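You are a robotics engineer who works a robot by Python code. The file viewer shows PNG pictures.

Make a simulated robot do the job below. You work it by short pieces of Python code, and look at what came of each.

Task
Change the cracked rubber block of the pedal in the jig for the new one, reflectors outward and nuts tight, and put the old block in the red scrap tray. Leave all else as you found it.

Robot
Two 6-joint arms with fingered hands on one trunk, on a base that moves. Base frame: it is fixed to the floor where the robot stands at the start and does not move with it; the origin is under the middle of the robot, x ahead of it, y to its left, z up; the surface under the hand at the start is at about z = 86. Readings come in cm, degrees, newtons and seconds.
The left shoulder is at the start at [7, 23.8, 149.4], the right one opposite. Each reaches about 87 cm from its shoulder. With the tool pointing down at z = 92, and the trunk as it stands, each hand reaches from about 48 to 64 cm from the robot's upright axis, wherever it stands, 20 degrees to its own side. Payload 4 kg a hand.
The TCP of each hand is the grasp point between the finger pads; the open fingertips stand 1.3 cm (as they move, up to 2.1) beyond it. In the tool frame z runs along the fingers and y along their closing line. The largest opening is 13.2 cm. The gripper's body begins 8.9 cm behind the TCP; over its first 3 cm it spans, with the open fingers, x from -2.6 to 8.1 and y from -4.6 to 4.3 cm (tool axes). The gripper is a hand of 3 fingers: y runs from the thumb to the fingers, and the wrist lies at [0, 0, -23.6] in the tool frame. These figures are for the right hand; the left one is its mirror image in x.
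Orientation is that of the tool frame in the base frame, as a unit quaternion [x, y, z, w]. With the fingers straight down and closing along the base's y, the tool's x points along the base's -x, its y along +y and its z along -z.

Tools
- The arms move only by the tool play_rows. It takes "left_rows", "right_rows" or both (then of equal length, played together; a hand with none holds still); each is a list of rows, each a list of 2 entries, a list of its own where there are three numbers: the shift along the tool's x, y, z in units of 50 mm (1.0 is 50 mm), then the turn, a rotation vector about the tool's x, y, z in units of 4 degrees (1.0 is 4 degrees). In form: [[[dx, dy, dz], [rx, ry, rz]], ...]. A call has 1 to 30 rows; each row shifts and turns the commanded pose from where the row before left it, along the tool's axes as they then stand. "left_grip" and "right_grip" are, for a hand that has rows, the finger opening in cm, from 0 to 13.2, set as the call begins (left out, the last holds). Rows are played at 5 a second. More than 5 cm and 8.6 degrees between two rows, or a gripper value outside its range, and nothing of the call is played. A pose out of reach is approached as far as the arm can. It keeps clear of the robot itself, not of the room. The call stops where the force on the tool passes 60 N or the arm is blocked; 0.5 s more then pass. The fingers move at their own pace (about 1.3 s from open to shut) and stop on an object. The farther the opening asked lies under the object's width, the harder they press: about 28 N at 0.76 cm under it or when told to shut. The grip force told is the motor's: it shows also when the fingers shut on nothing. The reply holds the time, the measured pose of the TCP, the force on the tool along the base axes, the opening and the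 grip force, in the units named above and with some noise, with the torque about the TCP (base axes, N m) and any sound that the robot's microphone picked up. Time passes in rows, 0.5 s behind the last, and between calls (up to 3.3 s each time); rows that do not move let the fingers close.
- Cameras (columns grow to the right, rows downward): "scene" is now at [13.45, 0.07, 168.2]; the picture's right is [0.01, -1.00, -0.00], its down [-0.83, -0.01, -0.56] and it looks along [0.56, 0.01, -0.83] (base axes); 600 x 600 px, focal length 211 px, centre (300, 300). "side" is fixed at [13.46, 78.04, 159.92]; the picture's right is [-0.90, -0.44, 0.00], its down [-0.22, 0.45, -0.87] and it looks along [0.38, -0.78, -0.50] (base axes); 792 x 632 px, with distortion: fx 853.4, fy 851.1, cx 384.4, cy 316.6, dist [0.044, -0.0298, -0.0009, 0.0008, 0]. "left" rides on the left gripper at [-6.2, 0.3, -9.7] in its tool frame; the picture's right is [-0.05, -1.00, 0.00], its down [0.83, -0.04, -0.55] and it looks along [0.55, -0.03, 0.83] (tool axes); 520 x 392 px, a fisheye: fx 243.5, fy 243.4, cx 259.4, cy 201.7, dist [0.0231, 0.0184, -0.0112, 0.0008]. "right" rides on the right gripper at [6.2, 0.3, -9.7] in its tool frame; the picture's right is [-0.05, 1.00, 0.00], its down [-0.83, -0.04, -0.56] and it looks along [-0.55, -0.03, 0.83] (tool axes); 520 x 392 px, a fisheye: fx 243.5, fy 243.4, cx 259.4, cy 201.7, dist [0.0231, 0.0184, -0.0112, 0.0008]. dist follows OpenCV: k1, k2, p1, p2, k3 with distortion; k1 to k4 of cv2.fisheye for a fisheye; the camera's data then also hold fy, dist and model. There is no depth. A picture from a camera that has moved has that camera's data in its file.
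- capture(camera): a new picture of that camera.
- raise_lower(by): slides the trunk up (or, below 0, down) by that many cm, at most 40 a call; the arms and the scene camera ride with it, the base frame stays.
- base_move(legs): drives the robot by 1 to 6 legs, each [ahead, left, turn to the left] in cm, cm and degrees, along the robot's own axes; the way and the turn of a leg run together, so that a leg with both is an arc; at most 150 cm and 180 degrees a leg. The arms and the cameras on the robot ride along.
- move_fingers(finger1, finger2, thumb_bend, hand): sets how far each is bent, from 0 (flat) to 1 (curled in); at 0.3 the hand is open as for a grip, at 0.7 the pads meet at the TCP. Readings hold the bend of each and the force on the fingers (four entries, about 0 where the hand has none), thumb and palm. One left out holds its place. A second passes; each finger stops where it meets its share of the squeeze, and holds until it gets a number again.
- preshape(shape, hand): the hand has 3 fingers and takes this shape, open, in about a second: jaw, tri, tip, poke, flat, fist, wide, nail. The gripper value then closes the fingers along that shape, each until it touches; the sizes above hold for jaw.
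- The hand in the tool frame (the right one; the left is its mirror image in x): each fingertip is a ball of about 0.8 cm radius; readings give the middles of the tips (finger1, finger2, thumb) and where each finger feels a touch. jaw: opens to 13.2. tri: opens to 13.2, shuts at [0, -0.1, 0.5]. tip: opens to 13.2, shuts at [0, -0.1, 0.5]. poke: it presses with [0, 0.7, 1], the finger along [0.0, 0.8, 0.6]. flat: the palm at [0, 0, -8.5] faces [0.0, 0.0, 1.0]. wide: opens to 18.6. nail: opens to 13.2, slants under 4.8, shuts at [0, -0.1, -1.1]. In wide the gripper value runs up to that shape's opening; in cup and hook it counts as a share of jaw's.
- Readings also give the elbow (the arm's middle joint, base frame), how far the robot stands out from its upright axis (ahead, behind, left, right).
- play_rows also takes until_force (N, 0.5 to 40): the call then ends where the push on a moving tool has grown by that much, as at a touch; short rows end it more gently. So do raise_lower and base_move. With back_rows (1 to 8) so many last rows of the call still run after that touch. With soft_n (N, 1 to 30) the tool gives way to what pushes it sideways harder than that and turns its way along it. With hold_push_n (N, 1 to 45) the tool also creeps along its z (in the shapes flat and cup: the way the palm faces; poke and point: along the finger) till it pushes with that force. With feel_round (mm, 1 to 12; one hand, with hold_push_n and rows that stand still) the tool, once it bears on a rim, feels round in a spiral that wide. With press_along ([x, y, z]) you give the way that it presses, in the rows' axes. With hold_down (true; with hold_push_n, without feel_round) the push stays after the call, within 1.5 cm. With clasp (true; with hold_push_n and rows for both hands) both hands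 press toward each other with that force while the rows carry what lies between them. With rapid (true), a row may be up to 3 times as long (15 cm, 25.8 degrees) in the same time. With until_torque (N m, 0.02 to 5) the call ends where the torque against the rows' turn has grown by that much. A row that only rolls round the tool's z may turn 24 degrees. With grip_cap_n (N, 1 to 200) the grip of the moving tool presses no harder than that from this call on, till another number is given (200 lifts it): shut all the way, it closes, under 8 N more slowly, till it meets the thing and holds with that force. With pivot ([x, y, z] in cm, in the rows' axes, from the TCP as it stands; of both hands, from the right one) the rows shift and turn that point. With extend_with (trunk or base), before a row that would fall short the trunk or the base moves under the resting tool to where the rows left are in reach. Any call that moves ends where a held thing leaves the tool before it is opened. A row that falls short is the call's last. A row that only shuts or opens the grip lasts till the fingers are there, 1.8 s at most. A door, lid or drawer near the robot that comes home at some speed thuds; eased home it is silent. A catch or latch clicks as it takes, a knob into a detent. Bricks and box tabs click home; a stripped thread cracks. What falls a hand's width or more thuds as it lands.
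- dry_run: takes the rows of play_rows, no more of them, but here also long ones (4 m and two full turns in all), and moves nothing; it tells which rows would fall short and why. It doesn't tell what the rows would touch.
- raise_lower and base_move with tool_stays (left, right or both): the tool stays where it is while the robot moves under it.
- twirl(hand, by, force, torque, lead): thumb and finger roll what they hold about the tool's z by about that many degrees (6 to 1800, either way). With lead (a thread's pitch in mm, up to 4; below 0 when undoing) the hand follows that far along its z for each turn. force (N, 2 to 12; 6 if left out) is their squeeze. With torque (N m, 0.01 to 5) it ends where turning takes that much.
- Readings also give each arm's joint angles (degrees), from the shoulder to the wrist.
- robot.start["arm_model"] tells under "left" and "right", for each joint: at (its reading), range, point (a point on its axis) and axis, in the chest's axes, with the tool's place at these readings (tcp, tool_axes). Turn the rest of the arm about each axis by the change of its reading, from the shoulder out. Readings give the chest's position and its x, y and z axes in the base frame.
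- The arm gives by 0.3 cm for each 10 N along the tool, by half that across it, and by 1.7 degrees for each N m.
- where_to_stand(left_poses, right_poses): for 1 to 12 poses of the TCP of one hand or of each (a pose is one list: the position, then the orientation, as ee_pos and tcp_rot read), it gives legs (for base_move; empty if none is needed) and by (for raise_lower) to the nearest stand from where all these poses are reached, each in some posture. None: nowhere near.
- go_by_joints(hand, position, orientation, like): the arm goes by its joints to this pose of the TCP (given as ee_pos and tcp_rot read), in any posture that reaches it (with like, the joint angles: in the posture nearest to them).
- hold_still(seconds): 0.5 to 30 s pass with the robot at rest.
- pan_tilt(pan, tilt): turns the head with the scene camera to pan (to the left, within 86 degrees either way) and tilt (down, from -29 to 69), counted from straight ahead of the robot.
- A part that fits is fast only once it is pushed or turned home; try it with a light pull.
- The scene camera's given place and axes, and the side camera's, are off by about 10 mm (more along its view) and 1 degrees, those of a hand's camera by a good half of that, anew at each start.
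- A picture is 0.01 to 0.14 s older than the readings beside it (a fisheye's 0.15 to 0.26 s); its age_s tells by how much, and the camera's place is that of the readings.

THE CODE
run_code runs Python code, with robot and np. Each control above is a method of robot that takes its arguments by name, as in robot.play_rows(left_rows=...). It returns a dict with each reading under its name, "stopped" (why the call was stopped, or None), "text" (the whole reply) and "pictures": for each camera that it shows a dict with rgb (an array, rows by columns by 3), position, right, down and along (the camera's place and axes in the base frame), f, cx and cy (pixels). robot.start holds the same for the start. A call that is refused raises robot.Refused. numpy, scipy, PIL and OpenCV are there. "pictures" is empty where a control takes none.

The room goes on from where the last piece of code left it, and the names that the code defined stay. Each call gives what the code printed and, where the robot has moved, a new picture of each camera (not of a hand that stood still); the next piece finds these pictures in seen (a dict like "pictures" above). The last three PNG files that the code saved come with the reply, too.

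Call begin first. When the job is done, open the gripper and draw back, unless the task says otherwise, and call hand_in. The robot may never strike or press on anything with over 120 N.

Request:
begin()

```text
The code runs in /workdir/runs/start0.
time_s: 0.0
left_ee_pos: [53.76, 21.51, 104.67]
left_tcp_rot: [0.0, 1.0, 0.0, 0.0]
left_contact_force: [-0.3, -0.3, -0.4]
left_wrist_torque: [-0.01, 0.0, 0.02]
left_width: 13.21
left_grip_force: 0.0
left_shape: jaw
left_bend: [0.3, 0.3, 0.3]
left_finger forces: [0.0, 0.0, 0.0, 0.1, 0.0, 0.0]
left_fingertips: [[-1.16, 7.33, 0.5], [1.2, 7.39, 0.55], [-0.03, -7.51, 0.47]]
left_joint angles: [23.7, -3.5, 0.0, 84.7, -3.4, -108.3, 90.3]
left_elbow: [22.69, 21.76, 121.43]
right_ee_pos: [54.33, -30.33, 109.86]
right_tcp_rot: [0.0, 1.0, 0.0, 0.0]
right_contact_force: [-1.0, 0.1, 1.1]
right_wrist_torque: [-0.01, 0.01, -0.02]
right_width: 13.17
right_grip_force: 0.1
right_shape: jaw
right_bend: [0.3, 0.3, 0.3]
right_finger forces: [0.0, 0.1, 0.0, 0.1, 0.0, 0.0]
right_fingertips: [[1.17, 7.44, 0.54], [-1.21, 7.45, 0.47], [0.0, -7.47, 0.36]]
right_joint angles: [27.3, 10.5, 0.0, 88.2, 10.3, -115.4, -90.4]
right_elbow: [24.2, -29.77, 123.0]
trunk travel left (down, up): [-94.0, 0.0]
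robot x, y, heading: [0.44, 0.04, -0.1]
stands out: [62.5, 23.5, 29.8, 38.9]
chest position: [0.46, -0.07, 149.39]
chest axes: [[1.0, 0.0, -0.0028], [0.0, 1.0, 0.0003], [0.0028, -0.0003, 1.0]]
head pan, tilt: [0.8, 55.8]
at 0 s; pictures: scene, right, left, side
```

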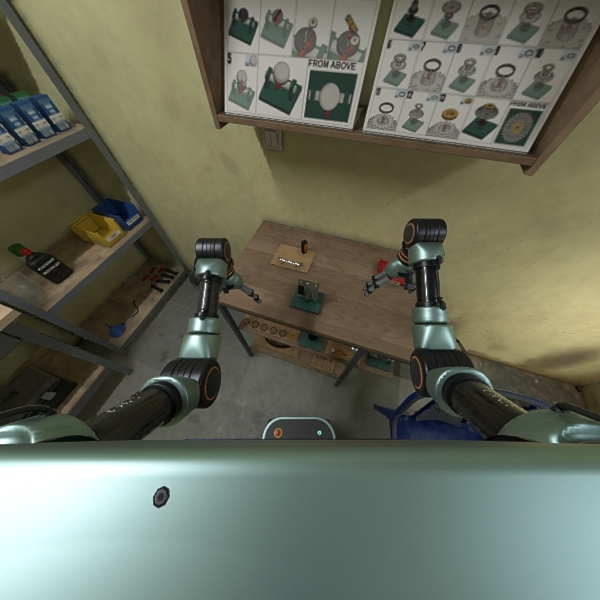

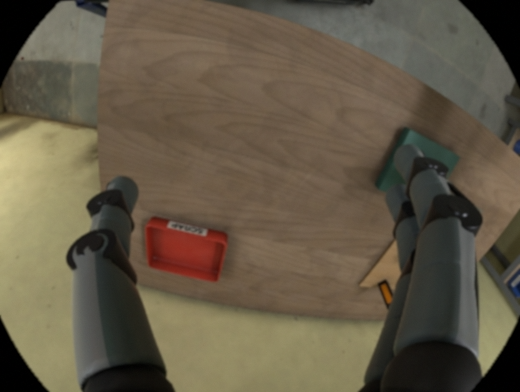

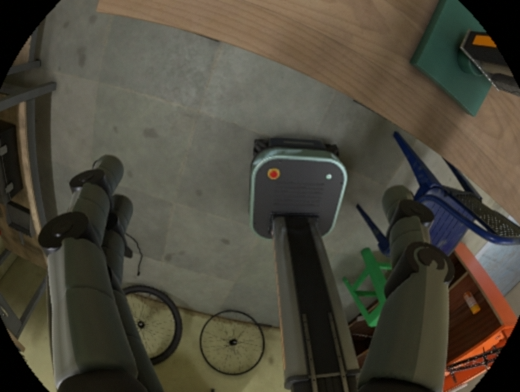

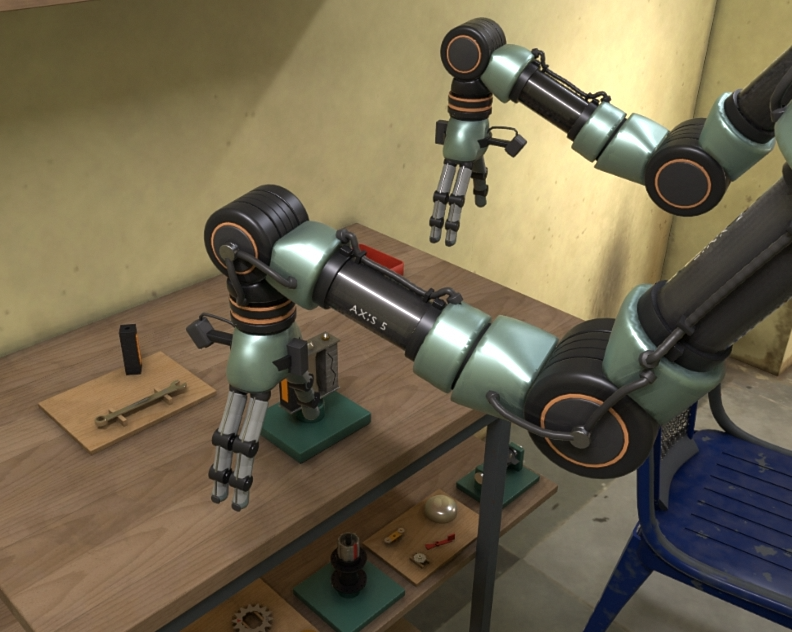

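```python
from PIL import Image
import cv2, json
print(robot.start.keys())
P=robot.start['pictures']
for k,v in P.items():
    print(k,{a:(b if a!='rgb' else b.shape) for a,b in v.items()})
print(robot.start['arm_model'])
def crop(p,box,s,name):
    im=Image.fromarray(np.asarray(p['rgb']).astype(np.uint8)).crop(box)
    im=im.resize((int(im.width*s),int(im.height*s)),Image.BICUBIC); im.save(name)
crop(P['scene'],(200,0,600,180),3,'a.png')
crop(P['scene'],(240,210,420,350),6,'b.png')
crop(P['side'],(20,290,420,490),3,'c.png')
```

```text
dict_keys(['stopped', 'text', 'time_s', 'left_ee_pos', 'left_tcp_rot', 'left_contact_force', 'left_wrist_torque', 'left_width', 'left_grip_force', 'left_shape', 'left_bend', 'left_finger forces', 'left_fingertips', 'left_joint angles', 'left_elbow', 'right_ee_pos', 'right_tcp_rot', 'right_contact_force', 'right_wrist_torque', 'right_width', 'right_grip_force', 'right_shape', 'right_bend', 'right_finger forces', 'right_fingertips', 'right_joint angles', 'right_elbow', 'trunk travel left (down, up)', 'robot x, y, heading', 'stands out', 'chest position', 'chest axes', 'head pan, tilt', 'pictures', 'arm_model'])
scene {'position': array([1.345e+01, 7.000e-02, 1.682e+02]), 'right': array([ 1.460e-02, -9.999e-01, -4.000e-04]), 'down': array([-0.8289, -0.0119, -0.5592]), 'along': array([ 0.5592,  0.0085, -0.829 ]), 'f': 210.9, 'cx': 300.0, 'cy': 300.0, 'age_s': 0.044, 'rgb': (600, 600, 3)}
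right {'position': array([ 48.02, -29.91, 119.7 ]), 'right': array([ 0.0512,  0.9987, -0.0012]), 'down': array([ 0.8304, -0.0419,  0.5556]), 'along': array([ 0.5549, -0.0294, -0.8314]), 'f': 243.5, 'cx': 259.4, 'cy': 201.7, 'fy': 243.4, 'dist': array([ 0.0231,  0.0184, -0.0112,  0.0008]), 'model': 'fisheye', 'age_s': 0.204, 'rgb': (392, 520, 3)}
left {'position': array([ 59.9 ,  21.91, 114.29]), 'right': array([ 0.0531, -0.9985, -0.0013]), 'down': array([-0.8298, -0.0449,  0.5562]), 'along': array([-0.5555, -0.0285, -0.831 ]), 'f': 243.5, 'cx': 259.4, 'cy': 201.7, 'fy': 243.4, 'dist': array([ 0.0231,  0.0184, -0.0112,  0.0008]), 'model': 'fisheye', 'age_s': 0.213, 'rgb': (392, 520, 3)}
side {'position': array([ 13.46,  78.04, 159.92]), 'right': array([-0.8993, -0.4374,  0.    ]), 'down': array([-0.2193,  0.451 , -0.8652]), 'along': array([ 0.3784, -0.778 , -0.5015]), 'f': 853.4, 'cx': 384.4, 'cy': 316.6, 'fy': 851.1, 'dist': array([ 0.044 , -0.0298, -0.0009,  0.0008,  0.    ]), 'model': 'radial', 'age_s': 0.048, 'rgb': (632, 792, 3)}
{'left': {'at': [23.68, -3.47, 0.0, 84.74, -3.35, -108.33, 90.34], 'range': [[-66.0, 170.0], [-23.0, 147.0], [0.0, 0.0], [2.0, 144.0], [-164.0, 164.0], [-115.0, 115.0], [-172.0, 172.0]], 'point': [[6.57, 16.83, 0.06], [6.57, 23.81, 0.06], [10.45, 23.23, -8.72], [22.24, 21.87, -28.0], [32.76, 21.63, -27.61], [53.09, 21.51, -20.77], [53.12, 21.51, -26.27]], 'axis': [[0.0, -1.0, 0.0003], [0.9146, 0.0001, 0.4043], [0.0, 0.0, 0.0], [-0.0244, -0.9982, 0.0556], [-0.9478, 0.0054, -0.3189], [-0.0058, -1.0, 0.0002], [-0.0046, 0.0002, 1.0]], 'slides': [False, False, False, False, False, False, False], 'tcp': [53.2, 21.51, -44.4], 'tool_axes': [[-1.0, -0.0001, -0.0046], [-0.0001, 1.0, -0.0002], [0.0046, -0.0002, -1.0]]}, 'right': {'at': [27.35, 10.48, 0.0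, 88.23, 10.33, -115.43, -90.36], 'range': [[-66.0, 170.0], [-23.0, 147.0], [0.0, 0.0], [2.0, 144.0], [-164.0, 164.0], [-115.0, 115.0], [-172.0, 172.0]], 'point': [[6.57, -16.74, 0.07], [6.57, -23.72, 0.07], [10.94, -25.47, -8.32], [23.79, -29.56, -26.5], [34.15, -30.16, -24.76], [53.47, -30.27, -15.44], [53.5, -30.27, -20.94]], 'axis': [[0.0, -1.0, 0.0003], [-0.8869, -0.0001, -0.4619], [0.0, 0.0, 0.0], [-0.084, -0.9833, 0.1616], [0.9005, -0.0055, 0.4348], [-0.0061, -1.0, 0.0], [0.0061, -0.0001, -1.0]], 'slides': [False, False, False, False, False, False, False], 'tcp': [53.61, -30.28, -39.07], 'tool_axes': [[-1.0, -0.0001, -0.0061], [-0.0001, 1.0, -0.0001], [0.0061, -0.0001, -1.0]]}}
at 0 s; pictures: a.png, b.png, c.png
```

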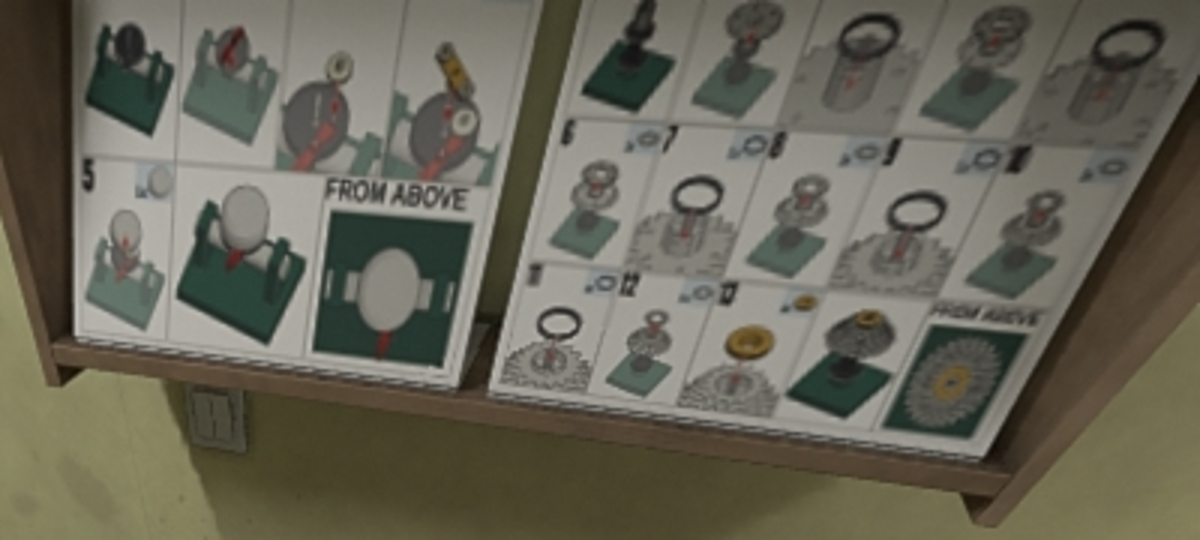

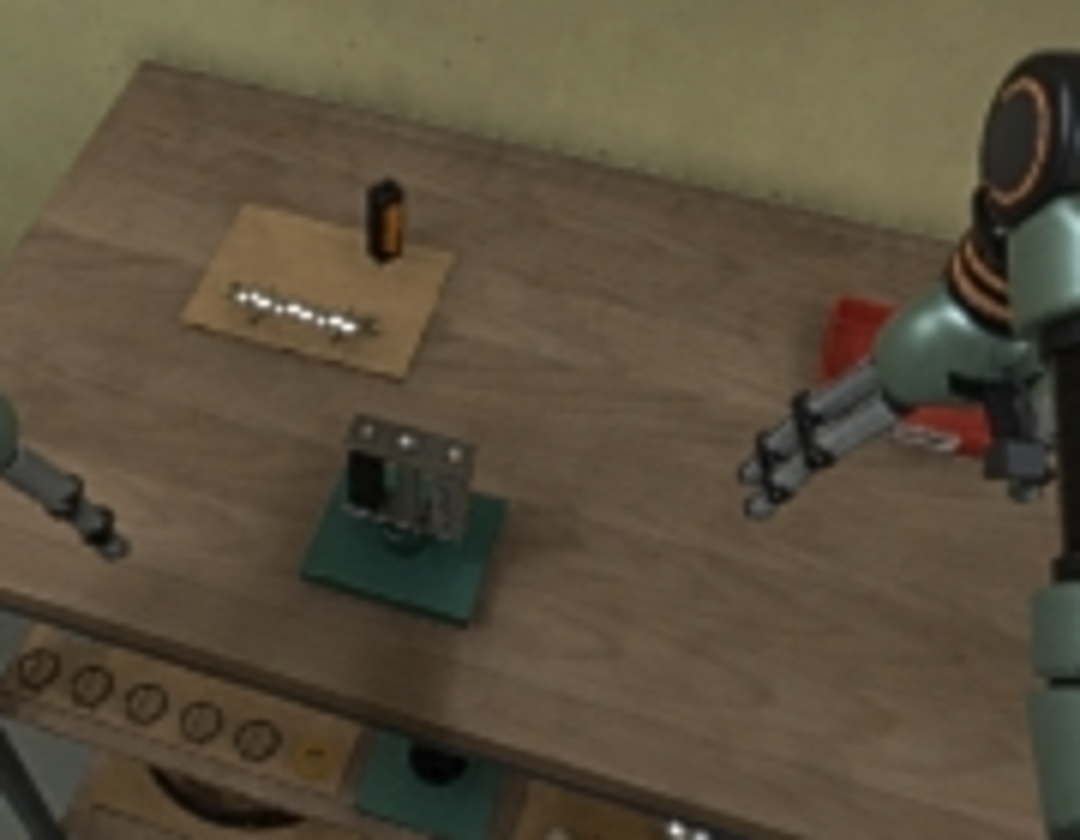

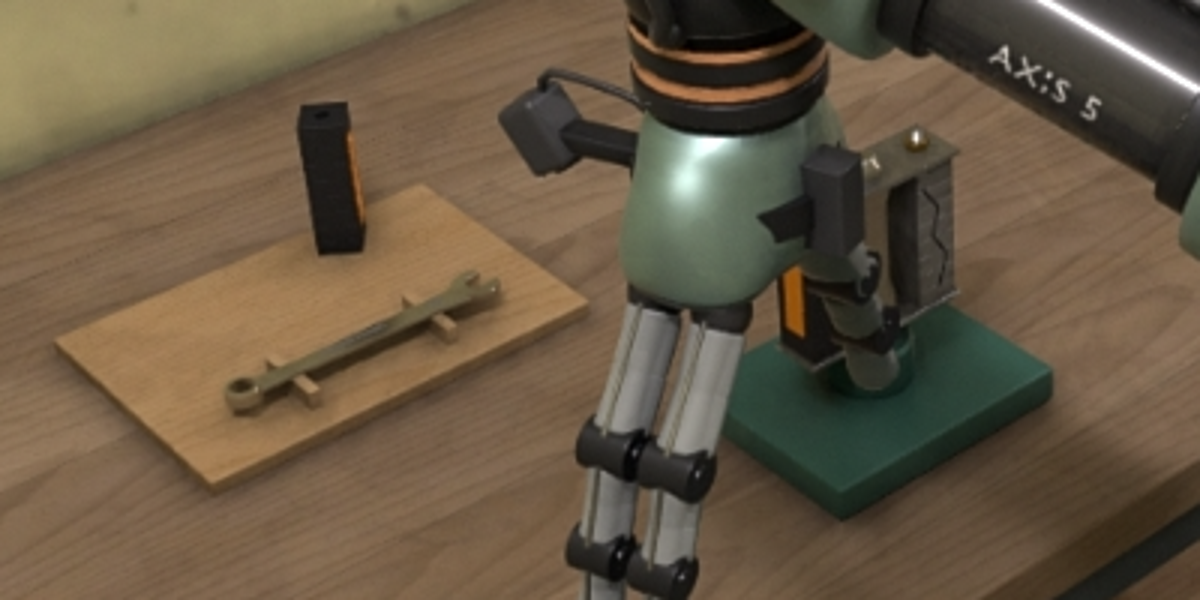

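```python
from scipy.spatial.transform import Rotation as Rot, Slerp
np.set_printoptions(precision=2,suppress=True,linewidth=160)
S=dict(robot.start)
def upd(r):
    global S
    for k,v in r.items():
        if k not in('pictures',): S[k]=v
    return r
def ray(p,u,v):
    f=p['f'];fy=p.get('fy',f)
    K=np.array([[f,0,p['cx']],[0,fy,p['cy']],[0,0,1.]])
    pt=np.array([[[u,v]]],float)
    m=p.get('model')
    if m=='fisheye':
        x=(u-p['cx'])/f;y=(v-p['cy'])/fy;td=np.hypot(x,y);k=p['dist'];t=td
        for i in range(20):
            g=t*(1+k[0]*t**2+k[1]*t**4+k[2]*t**6+k[3]*t**8)-td
            dg=1+3*k[0]*t**2+5*k[1]*t**4+7*k[2]*t**6+9*k[3]*t**8
            t-=g/dg
        d=np.array([np.sin(t)*x/max(td,1e-9),np.sin(t)*y/max(td,1e-9),np.cos(t)])
    elif m=='radial':
        q=cv2.undistortPoints(pt,K,np.array(p['dist']))[0,0]; d=np.array([q[0],q[1],1.])
    else: d=np.array([(u-p['cx'])/f,(v-p['cy'])/fy,1.])
    d=d[0]*np.array(p['right'])+d[1]*np.array(p['down'])+d[2]*np.array(p['along'])
    return np.array(p['position'],float),d/np.linalg.norm(d)
def proj(p,X):
    X=np.atleast_2d(np.array(X,float))-p['position']
    c=np.stack([X@p['right'],X@p['down'],X@p['along']],1)
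    f=p['f'];fy=p.get('fy',f);m=p.get('model')
    if m=='fisheye':
        r=np.hypot(c[:,0],c[:,1]);t=np.arctan2(r,c[:,2]);k=p['dist']
        td=t*(1+k[0]*t**2+k[1]*t**4+k[2]*t**6+k[3]*t**8)
        x=c[:,0]/np.maximum(r,1e-9)*td;y=c[:,1]/np.maximum(r,1e-9)*td
    else:
        x=c[:,0]/c[:,2];y=c[:,1]/c[:,2]
        if m=='radial':
            k=p['dist'];r2=x*x+y*y;s=1+k[0]*r2+k[1]*r2**2+k[4]*r2**3
            x,y=x*s+2*k[2]*x*y+k[3]*(r2+2*x*x),y*s+k[2]*(r2+2*y*y)+2*k[3]*x*y
    return np.stack([x*f+p['cx'],y*fy+p['cy']],1)
def onz(p,u,v,z):
    o,d=ray(p,u,v);return o+d*(z-o[2])/d[2]
def tri(obs):
    A=np.zeros((3,3));b=np.zeros(3);rs=[ray(*o) for o in obs]
    for o,d in rs:
        M=np.eye(3)-np.outer(d,d);A+=M;b+=M@o
    X=np.linalg.solve(A,b)
    return X,[round(float(np.linalg.norm(np.cross(X-o,d))),2) for o,d in rs]
sc=P['scene'];sd=P['side']
def s1(x,y):return (240+x/6-.5,210+y/6-.5)
def s2(x,y):return (20+x/3-.5,290+y/3-.5)
for n,a,b in [('board far right',(457,254),(422,184)),('board near right',(403,378),(588,302)),('board near left',(182,320),(214,487)),('board far left',(245,205),(55,343)),('nutR',(455,455),(916,140)),('blocktop',(385,187),(323,114)),('jig near left',(303,573),(842,492)),('jig near right',(470,617),(1052,370))]:
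    print(n,tri([(sc,*s1(*a)),(sd,*s2(*b))]))
r=upd(robot.pan_tilt(pan=-10,tilt=5))
c=robot.capture(camera='scene')
print(c.keys())
crop(c['pictures']['scene'],(100,150,500,550),3,'a.png')
```

```text
board far right (array([94.26, -6.88, 90.44]), [1.57, 1.57])
board near right (array([80.61, -2.18, 89.99]), [1.43, 1.43])
board near left (array([86.82, 16.26, 90.  ]), [1.39, 1.39])
board far left (array([100.24,  11.82,  90.61]), [1.43, 1.43])
nutR (array([ 63.77,  -5.24, 101.77]), [1.28, 1.28])
blocktop (array([93.74, -0.56, 98.16]), [1.53, 1.53])
jig near left (array([62.01,  5.16, 90.06]), [1.21, 1.21])
jig near right (array([58.22, -6.86, 89.96]), [1.47, 1.47])
dict_keys(['stopped', 'text', 'taken', 'pictures'])
at 2 s; pictures: scene, side, a.png
```

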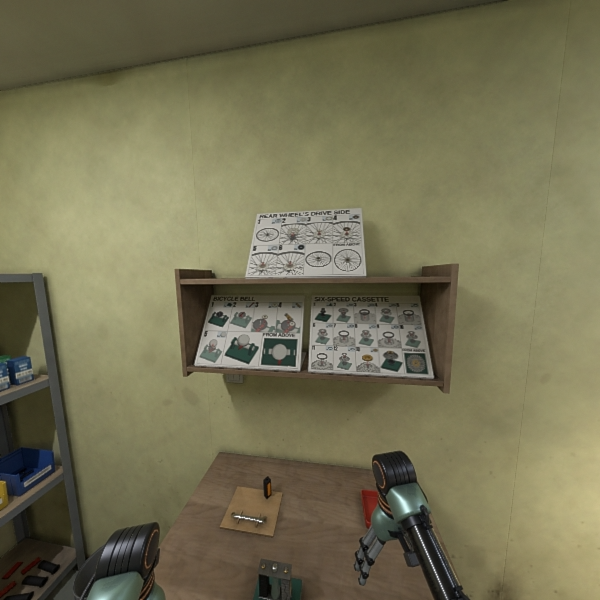

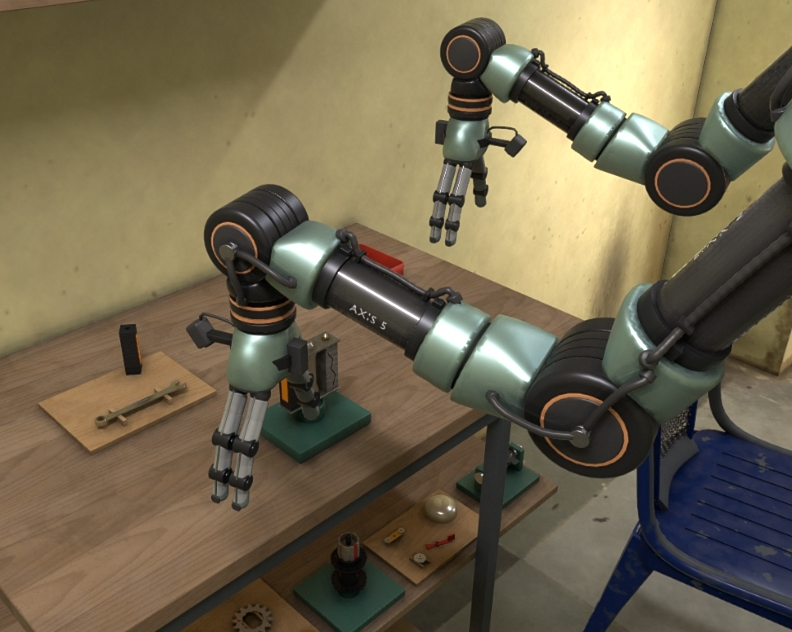

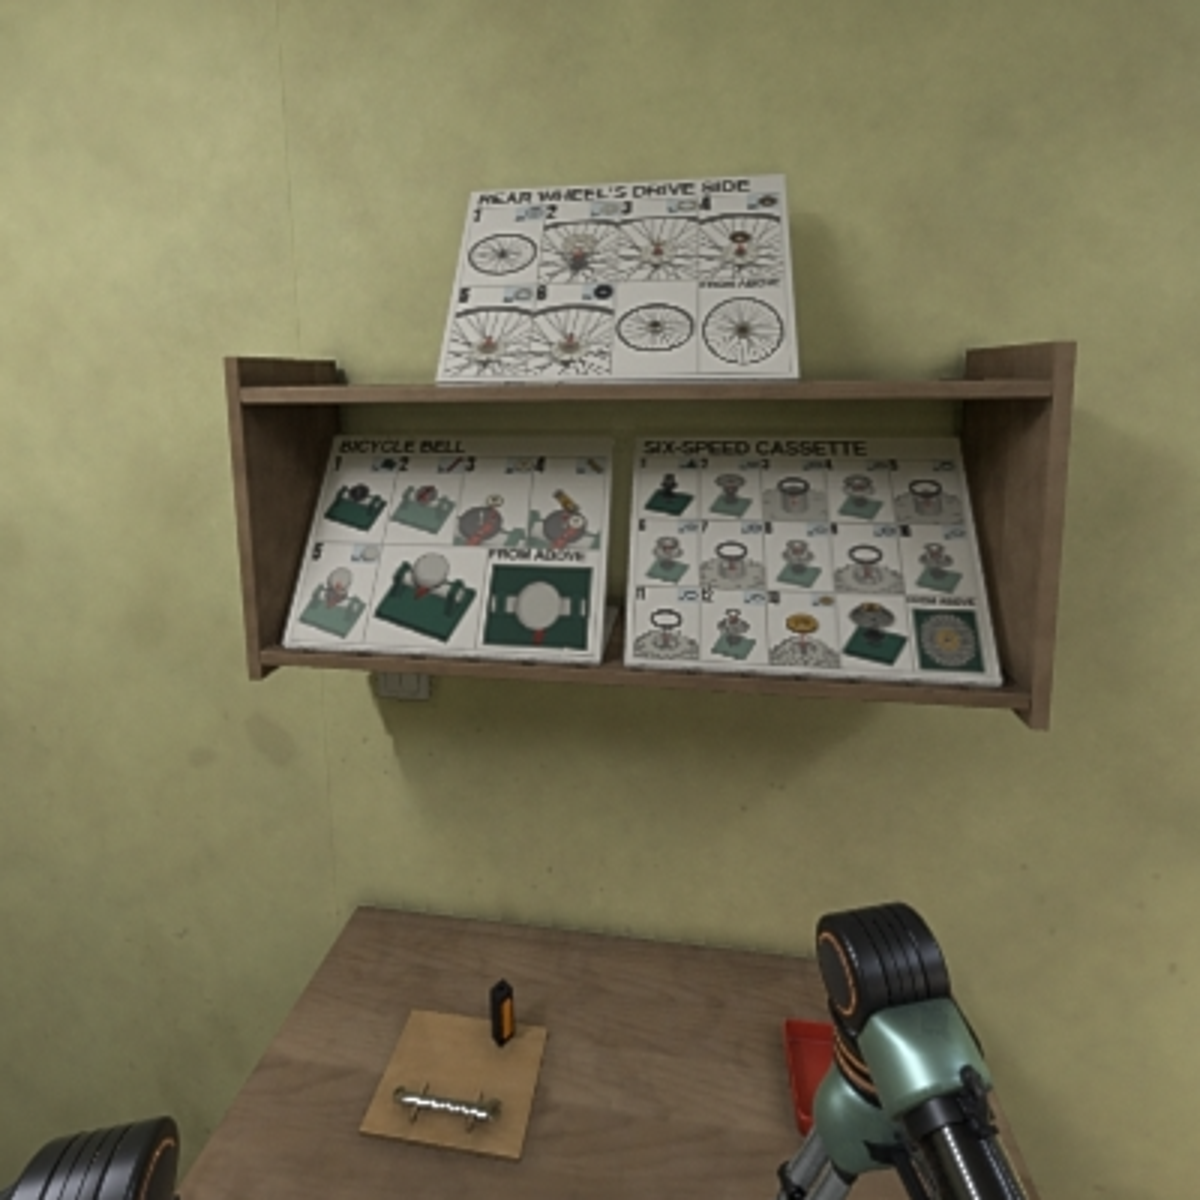

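```python
def pose(h):
    return np.array(S[h+'_ee_pos'],float),Rot.from_quat(S[h+'_tcp_rot'])
R0=Rot.from_quat([0,1,0,0])
def Rd(yaw=0,pitch=0,roll=0):
    # tool down, yaw about base z; pitch>0 leans fingers forward (along yawed +x)
    return Rot.from_euler('z',yaw,degrees=True)*Rot.from_euler('y',-pitch,degrees=True)*Rot.from_euler('x',roll,degrees=True)*R0
def mkrows(p0,r0,way):
    rows=[]
    for p1,r1 in way:
        d=r0.inv().apply(np.array(p1)-p0)/5
        w=np.degrees((r0.inv()*r1).as_rotvec())/4
        rows.append([[float(x) for x in d],[float(x) for x in w]]);p0=np.array(p1);r0=r1
    return rows
def interp(p0,r0,p1,r1,step=3,astep=7,n=None):
    p1=np.array(p1,float)
    ang=np.degrees((r0.inv()*r1).magnitude())
    if n is None:n=max(1,int(np.ceil(max(np.linalg.norm(p1-p0)/step,ang/astep))))
    rv=(r0.inv()*r1).as_rotvec()
    return [(p0+(p1-p0)*(i/n),r0*Rot.from_rotvec(rv*i/n)) for i in range(1,n+1)]
def brief(h,r=None):
    p,R=pose(h)
    M=R.as_matrix()
    e=(R*R0.inv()).as_euler('ZYX',degrees=True)
    print(h,'t',S['time_s'],'pos',p,'ypr',np.array([e[0],-e[1],e[2]]),'F',S[h+'_contact_force'],'T',S[h+'_wrist_torque'],'w',S[h+'_width'],'g',S[h+'_grip_force'],'J',S[h+'_joint angles'])
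    if r is not None:
        if r.get('stopped'):print('  STOPPED:',r['stopped'])
        known=set(S.keys())
        for l in r['text'].split('\n'):
            k=l.split(':')[0]
            if (k not in BASEKEYS) and not l.startswith('at '):print('  >>',l)
BASEKEYS=set(robot.start.keys())
def goto(h,p,R=None,step=3,astep=7,grip=None,quiet=False,**kw):
    p0,r0=pose(h)
    if R is None:R=r0
    rows=mkrows(p0,r0,interp(p0,r0,p,R,step,astep))
    for i in range(0,len(rows),30):
        a={h+'_rows':rows[i:i+30]}
        if grip is not None:a[h+'_grip']=grip
        r=upd(robot.play_rows(**a,**kw))
        if r['stopped']:break
    if not quiet or r['stopped']:brief(h,r)
    return r
def dry(h,p,R=None):
    p0,r0=pose(h)
    if R is None:R=r0
    way=interp(p0,r0,p,R,4,8)
    if len(way)>30: way=interp(p0,r0,p,R,n=30)
    r=robot.dry_run(**{h+'_rows':mkrows(p0,r0,way)});print(r['text']);return r
def cap(c):
    return robot.capture(camera=c)['pictures'][c]
upd(robot.pan_tilt(pan=-5,tilt=50))
dry('right',[57,-3,108],Rd(-18,15))
print(S['trunk travel left (down, up)'])
```

```text
right hand would fall short: row 4, 5, 6, 7 (row 4: the arm would meet the robot's body; short by 3.1 cm and 3.0 degrees; no clear posture reaches the last pose from here; it does with the base 0.0 cm ahead and 20.0 to the left; with extend_with the robot looks for a place from which the rows are in reach)
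right fingertips at the last pose, as now bent (base frame): [[58.1, 4.4, 107.5], [60.3, 3.7, 108.1], [54.5, -10.1, 107.9]]
[-94.0, 0.0]
at 3 s; pictures: scene, side
```

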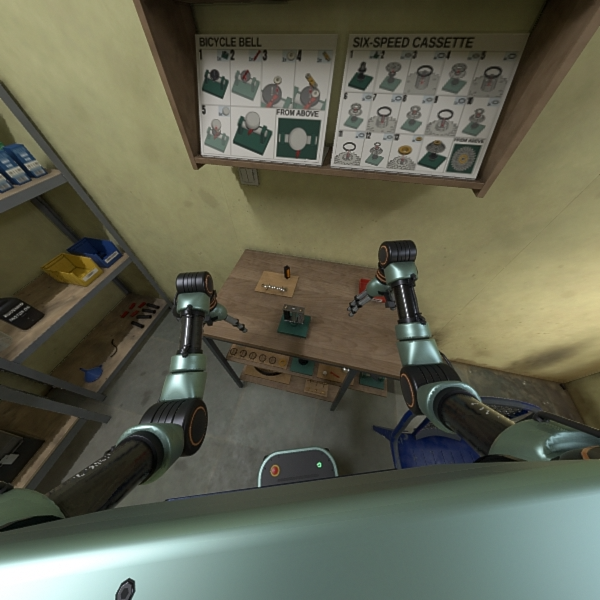

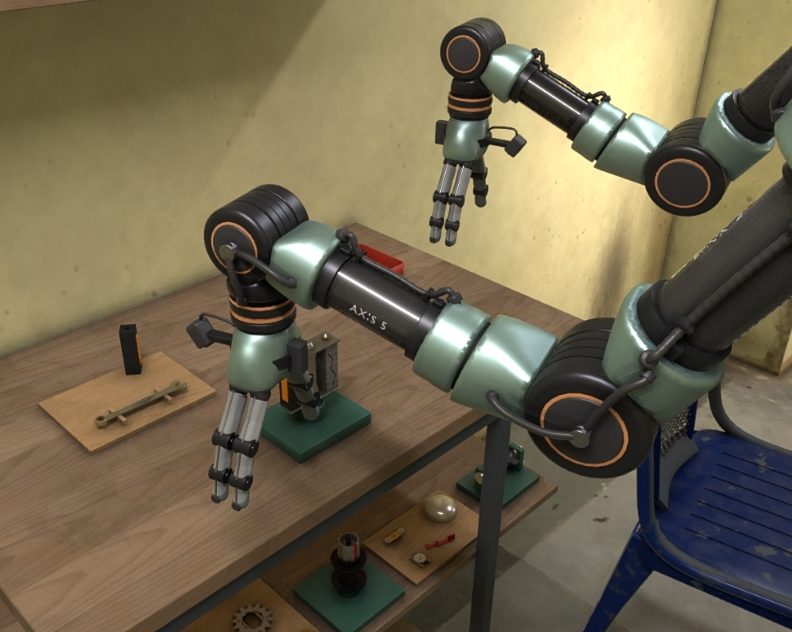

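```python
from scipy.optimize import least_squares
AM=robot.start['arm_model']
def fk(h,q):
    m=AM[h];T=np.eye(4);pts=[]
    for i in range(7):
        a=np.array(m['axis'][i]);pt=np.array(m['point'][i])
        pts.append(T[:3,:3]@pt+T[:3,3])
        if np.linalg.norm(a)<.5:continue
        R=Rot.from_rotvec(a/np.linalg.norm(a)*np.radians(q[i]-m['at'][i])).as_matrix()
        A=np.eye(4);A[:3,:3]=R;A[:3,3]=pt-R@pt;T=T@A
    return T[:3,:3]@np.array(m['tcp'])+T[:3,3],T[:3,:3]@np.array(m['tool_axes']).T,pts
def ik(h,p,R,q0=None,base=None):
    # base=(x,y,heading,chest z)
    if base is None:
        c=np.array(S['chest position']);C=np.array(S['chest axes']).T
    else:
        c=np.array([base[0],base[1],base[3]]);C=Rot.from_euler('z',base[2],degrees=True).as_matrix()
    pl=C.T@(np.array(p)-c);Rl=C.T@R.as_matrix()
    idx=[0,1,3,4,5,6]
    if q0 is None:q0=S[h+'_joint angles']
    rg=np.array(AM[h]['range'])[idx]
    def full(x):
        q=np.zeros(7);q[idx]=x;return q
    def f(x):
        a,b,_=fk(h,full(x));return np.r_[a-pl,20*Rot.from_matrix(b.T@Rl).as_rotvec()]
    s=least_squares(f,np.clip(np.array(q0)[idx],rg[:,0]+.1,rg[:,1]-.1),bounds=(rg[:,0],rg[:,1]))
    return full(s.x),np.linalg.norm(s.fun)
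for y in (-30,-20,-15,-10,-5,0):
    for x in (50,55,60,65):
        q,e=ik('right',[x,y,100],Rd(0));print(x,y,q,round(e,2))
print('table corners',onz(sc,264,220,86),onz(sc,216,302,86),onz(sc,410,358,86),onz(sc,400,250,86))
print('base front',onz(sc,300,418,20),onz(sc,300,418,30), onz(P['left'],300,138,10),onz(P['left'],300,138,20))
print('chair',onz(sc,376,404,0),onz(sc,416,392,0),onz(sc,400,420,45))
print('table legs',onz(sc,251,355,0),onz(sc,337,386,0))
```

```text
50 -30 [  15.88    9.64    0.     86.26    9.47 -102.2   -90.64] 0.0
55 -30 [ 25.52   8.04   0.    72.52   7.32 -98.19 -92.44] 0.0
60 -30 [ 36.77   6.76   0.    54.66   5.41 -91.61 -93.91] 0.0
65 -30 [ 57.15   5.66   0.    17.77   3.17 -75.07 -95.58] 0.0
50 -20 [  15.79   -5.93    0.     86.97   -5.86 -102.77  -89.68] 0.0
55 -20 [ 25.3   -4.95   0.    73.29  -4.53 -98.65 -88.57] 0.0
60 -20 [ 36.39  -4.16   0.    55.62  -3.35 -92.09 -87.66] 0.0
65 -20 [ 55.06  -3.48   0.    22.02  -2.05 -77.15 -86.69] 0.0
50 -15 [  16.04  -13.48    0.     85.14  -13.22 -101.32  -88.85] 0.0
55 -15 [ 25.87 -11.26   0.    71.27 -10.22 -97.48 -86.38] 0.0
60 -15 [ 37.41  -9.48   0.    53.06  -7.52 -90.85 -84.33] 0.0
65 -15 [ 60.58  -7.92   0.    10.77  -4.09 -71.36 -81.8 ] 0.13
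50 -10 [ 16.64 -20.44   0.    81.82 -19.8  -98.95 -87.12] 0.0
55 -10 [ 27.03 -17.12   0.    67.56 -15.28 -95.47 -83.52] 0.0
60 -10 [ 39.49 -14.43   0.    48.1  -11.1  -88.53 -80.42] 0.0
65 -10 [ 60.31 -12.3    0.    10.77  -6.36 -70.25 -77.29] 0.72
50 -5 [ 20.09 -23.     0.    74.75 -18.74 -97.6  -83.73] 1.54
55 -5 [ 29.05 -22.29   0.    61.9  -19.39 -92.72 -79.7 ] 0.0
60 -5 [ 43.31 -18.83   0.    39.72 -13.65 -84.76 -75.57] 0.0
65 -5 [ 59.93 -16.51   0.    10.77  -8.56 -68.66 -72.95] 1.57
50 0 [ 26.44 -23.     0.    63.42 -12.83 -95.85 -79.43] 4.01
55 0 [ 36.67 -23.     0.    47.97 -14.56 -89.15 -74.94] 1.98
60 0 [ 52.02 -22.43   0.    22.42 -13.95 -77.   -68.78] 0.0
65 0 [ 59.42 -20.52   0.    10.77 -10.69 -66.62 -68.84] 2.66
table corners [129.54  24.55  86.  ] [67.21 40.14 86.  ] [ 41.79 -43.1   86.  ] [103.44 -54.54  86.  ]
base front [25.83  0.31 20.  ] [25.    0.29 30.  ] [25.62  1.93 10.  ] [28.91  3.85 20.  ]
chair [ 37.15 -54.38   0.  ] [ 45.68 -85.61   0.  ] [ 23.6  -50.65  45.  ]
table legs [72.06 41.09  0.  ] [ 49.05 -27.26   0.  ]
at 3 s; pictures: none, as the robot has not moved
```

```python
for yaw in (90,163,180,-90):
    print(yaw,ik('left',[54,22,110],Rd(yaw)))
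r=goto('left',[55,22,110],Rd(0))
r=goto('left',[55,22,110],Rd(90))
r=goto('left',[55,22,110],Rd(175))
r=upd(robot.base_move(legs=[[0,0,-17]]));brief('left',r);print(S['robot x, y, heading'])
upd(robot.pan_tilt(pan=10,tilt=55))
```

```text
90 (array([  26.05,   -5.07,    0.  ,   90.46,   -8.6 , -115.  ,  172.  ]), np.float64(2.560106573040197))
163 (array([  14.66,  -23.  ,    0.  ,  115.58,  -47.88, -115.  ,  172.  ]), np.float64(23.856849374196965))
180 (array([  26.76,   -2.88,    0.  ,   89.22,   -2.92, -115.  ,  -89.98]), np.float64(0.49343420458536724))
-90 (array([  26.76,   -2.89,    0.  ,   89.22,   -2.93, -115.  ,    0.02]), np.float64(0.4932669365203824))
left t 4.1 pos [ 55.06  22.02 110.03] ypr [ 0. -0.  0.] F [-0.9, 0.4, -0.4] T [0.02, 0.0, -0.02] w 13.21 g 0.0 J [28.7, -2.6, 0.0, 86.9, -2.6, -115.6, 90.1]
  >> left joints allow a turn about the tool's z of: [260.0, -80.0]
left t 7.6 pos [ 55.03  21.94 109.96] ypr [82.46  0.18 -0.31] F [-0.4, 0.7, -1.0] T [-0.02, 0.01, 0.0] w 13.21 g 0.0 J [28.3, -2.8, 0.0, 87.7, -3.0, -115.4, 172.5]
  >> left hand out of reach, approached as far as the arm can: row 13 (row 13: joint 5, 6 at its end (1 is at the shoulder); short by 0.1 cm and 8.0 degrees)
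  >> left joints allow a turn about the tool's z of: [340.0, 0.0]
left t 7.8 pos [ 55.02  21.95 109.96] ypr [82.46  0.18 -0.31] F [0.9, 0.0, 0.5] T [0.0, 0.0, -0.03] w 13.21 g 0.0 J [28.3, -2.8, 0.0, 87.7, -3.0, -115.4, 172.5]
  >> left hand out of reach, approached as far as the arm can: row 1 (row 1: joint 5, 6 at its end (1 is at the shoulder); short by 0.1 cm and 7.0 degrees)
  >> left joints allow a turn about the tool's z of: [340.0, 0.0]
left t 9.7 pos [ 58.98   4.96 109.91] ypr [65.51  0.39 -0.25] F [0.8, -0.6, 0.6] T [-0.02, 0.01, 0.0] w 13.21 g 0.1 J [28.3, -2.9, 0.0, 87.5, -3.2, -115.4, 172.5]
[0.27, -0.27, -17.1]
at 11 s; pictures: scene, right, left, side
```

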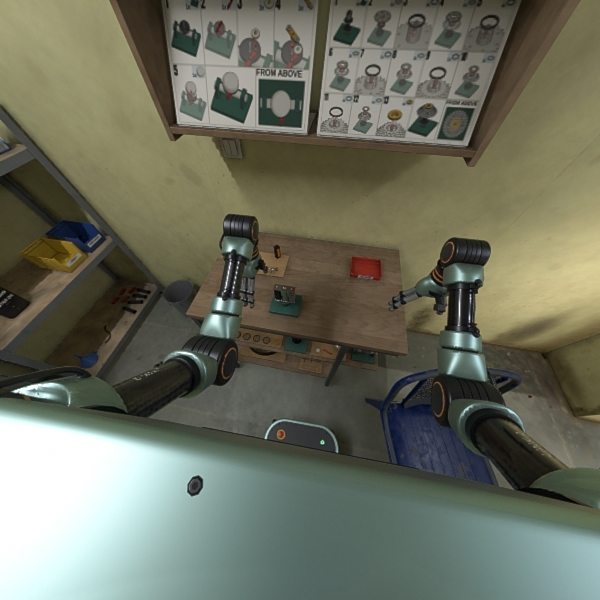

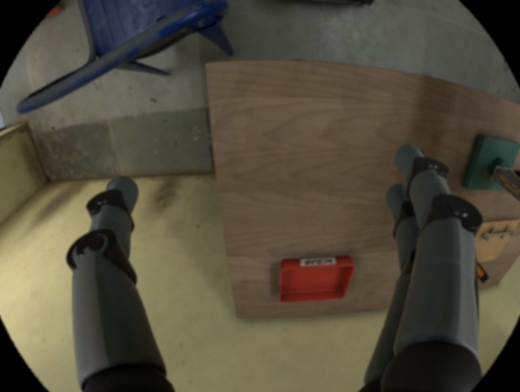

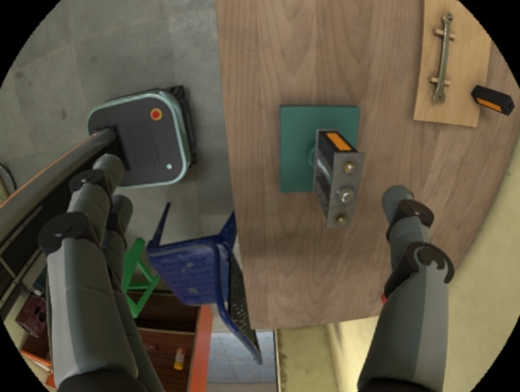

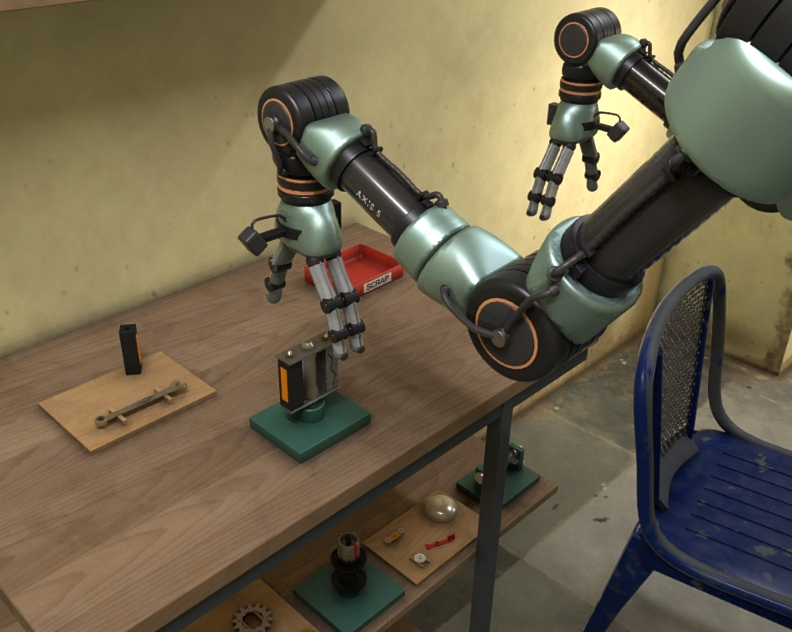

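```python
V={}
V['l1']=seen['left'];V['s1']=seen['side'];V['r1']=seen['right']
crop(seen['left'],(270,95,390,245),7,'a.png')
crop(seen['side'],(240,320,380,470),7,'b.png')
crop(seen['side'],(30,310,230,460),6,'c.png')
```

```text
at 11 s; pictures: a.png, b.png, c.png
```

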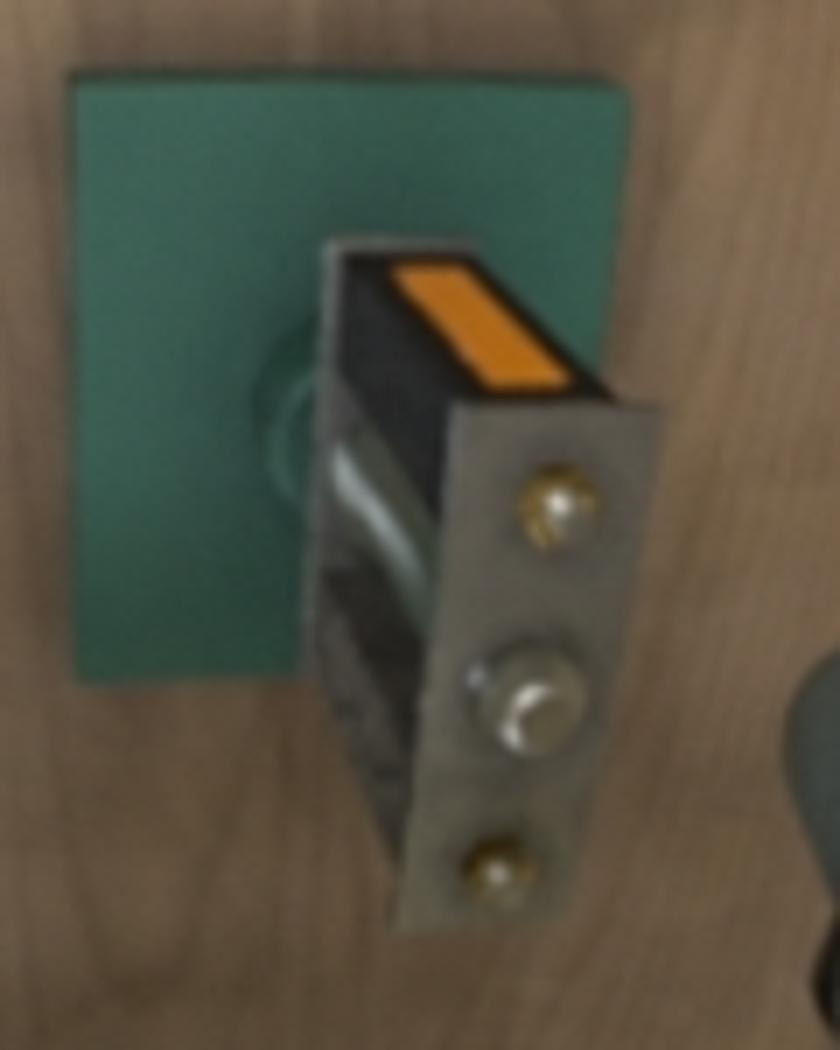

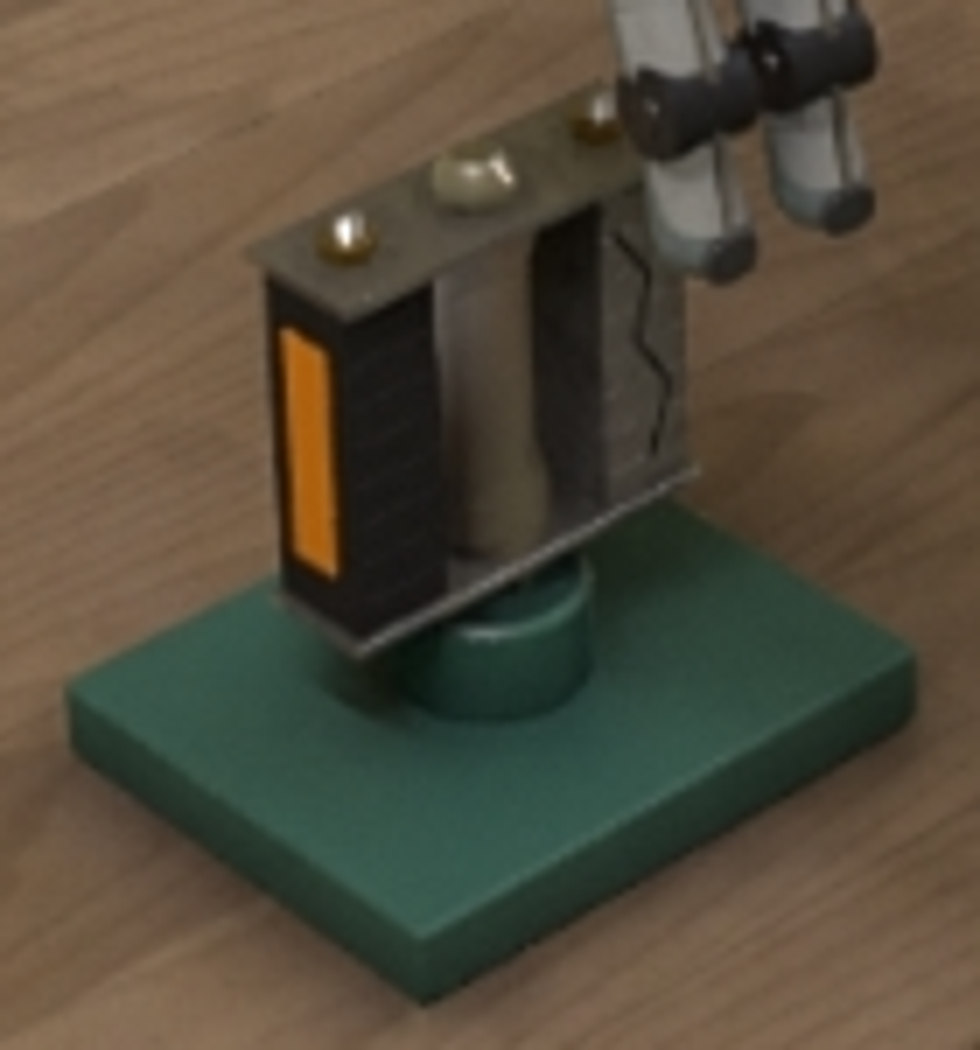

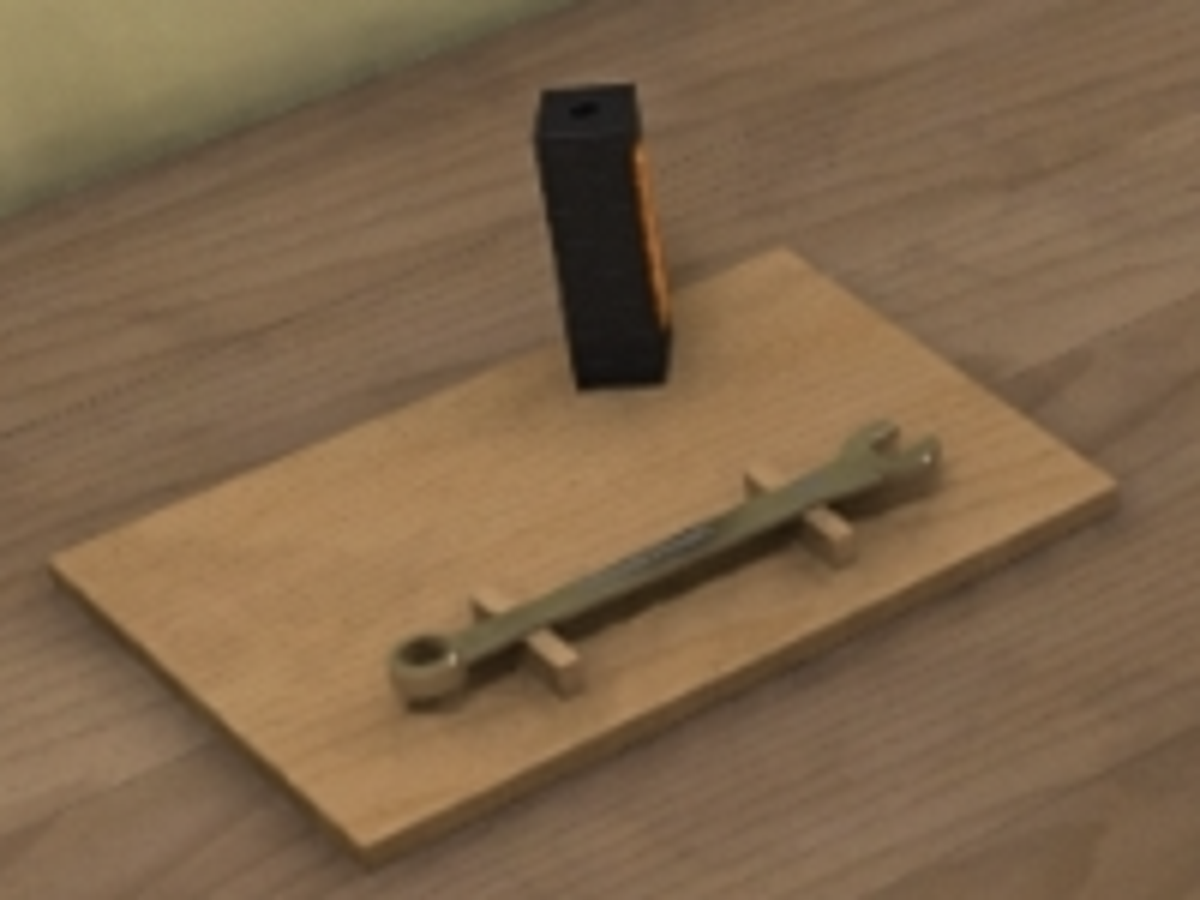

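```python
HT=-17.
RT=Rot.from_euler('z',HT,degrees=True)
def T(u,v,z):return RT.apply([u,v,z])
def Ti(p):return RT.inv().apply(p)
def RD(yaw=0,pitch=0,roll=0):return RT*Rd(yaw,pitch,roll)
def path_ok(h,p,R,n=8,verbose=True):
    p0,r0=pose(h);q=S[h+'_joint angles'];worst=0
    for pp,rr in interp(p0,r0,p,R,n=n):
        q,e=ik(h,pp,rr,q);worst=max(worst,e)
    if verbose:print('ik',q,round(worst,2))
    return worst
def still(h,n=1):
    return upd(robot.play_rows(**{h+'_rows':[[[0,0,0],[0,0,0]]]*n}))
def shot(h,n=1):
    ps=[cap(h) for i in range(n)]
    return ps
CAL={'left':[],'right':[]}
def calview(h,p,R):
    if path_ok(h,p,R,verbose=False)>0.7: print('skip',Ti(p));return
    r=goto(h,p,R,quiet=True)
    upd(robot.hold_still(seconds=0.5))
    pic=cap(h);CAL[h].append(pic);print(len(CAL[h])-1,Ti(pose(h)[0]),pic['position'],pic['age_s'])
lean=lambda a,b:RT*Rot.from_euler('y',-a,degrees=True)*Rot.from_euler('x',b,degrees=True)*RT.inv()
for u,v,z,yaw,a,b in [(62,18,106,75,0,0),(62,16,106,35,0,0),(63,18,106,-10,5,0),(62,20,106,-55,0,0),(62,16,106,-90,0,0),(60,24,107,-90,0,15),(60,16,106,-135,0,0),(61,18,106,-180,0,0),(68,20,108,-180,15,0),(70,30,103,-180,20,0),(62,24,106,-225,5,-10)]:
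    calview('left',T(u,v,z),lean(a,b)*RD(yaw))
def sheet(pics,name,cols=4,s=1):
    H,W=pics[0]['rgb'].shape[:2];rows=(len(pics)+cols-1)//cols
    im=np.zeros((rows*H,cols*W,3),np.uint8)
    for i,p in enumerate(pics):im[i//cols*H:(i//cols+1)*H,i%cols*W:(i%cols+1)*W]=p['rgb']
    Image.fromarray(im).resize((int(cols*W*s),int(rows*H*s))).save(name)
sheet(CAL['left'],'a.png')
```

```text
0 [ 61.87  18.06 105.9 ] [ 67.5    4.43 115.73] 0.195
1 [ 62.22  16.03 105.93] [ 69.91  -0.59 115.73] 0.214
2 [ 62.98  17.86 106.17] [ 70.36  -3.46 116.31] 0.199
3 [ 62.03  19.92 105.76] [ 67.43  -4.75 115.77] 0.201
4 [ 61.99  16.04 106.26] [ 62.37  -8.79 115.92] 0.187
5 [ 59.83  24.13 107.17] [ 61.96  -2.64 114.93] 0.205
6 [ 60.06  16.03 105.77] [ 56.74  -5.32 115.53] 0.207
7 [ 61.13  18.07 105.99] [ 57.61   0.86 115.77] 0.193
8 [ 67.81  19.97 107.98] [ 62.49   1.46 115.87] 0.211
9 [ 69.96  30.14 102.96] [ 66.85  10.72 110.04] 0.196
10 [ 62.18  23.77 106.17] [ 63.01  11.8  114.65] 0.181
at 33 s; pictures: scene, left, side
```

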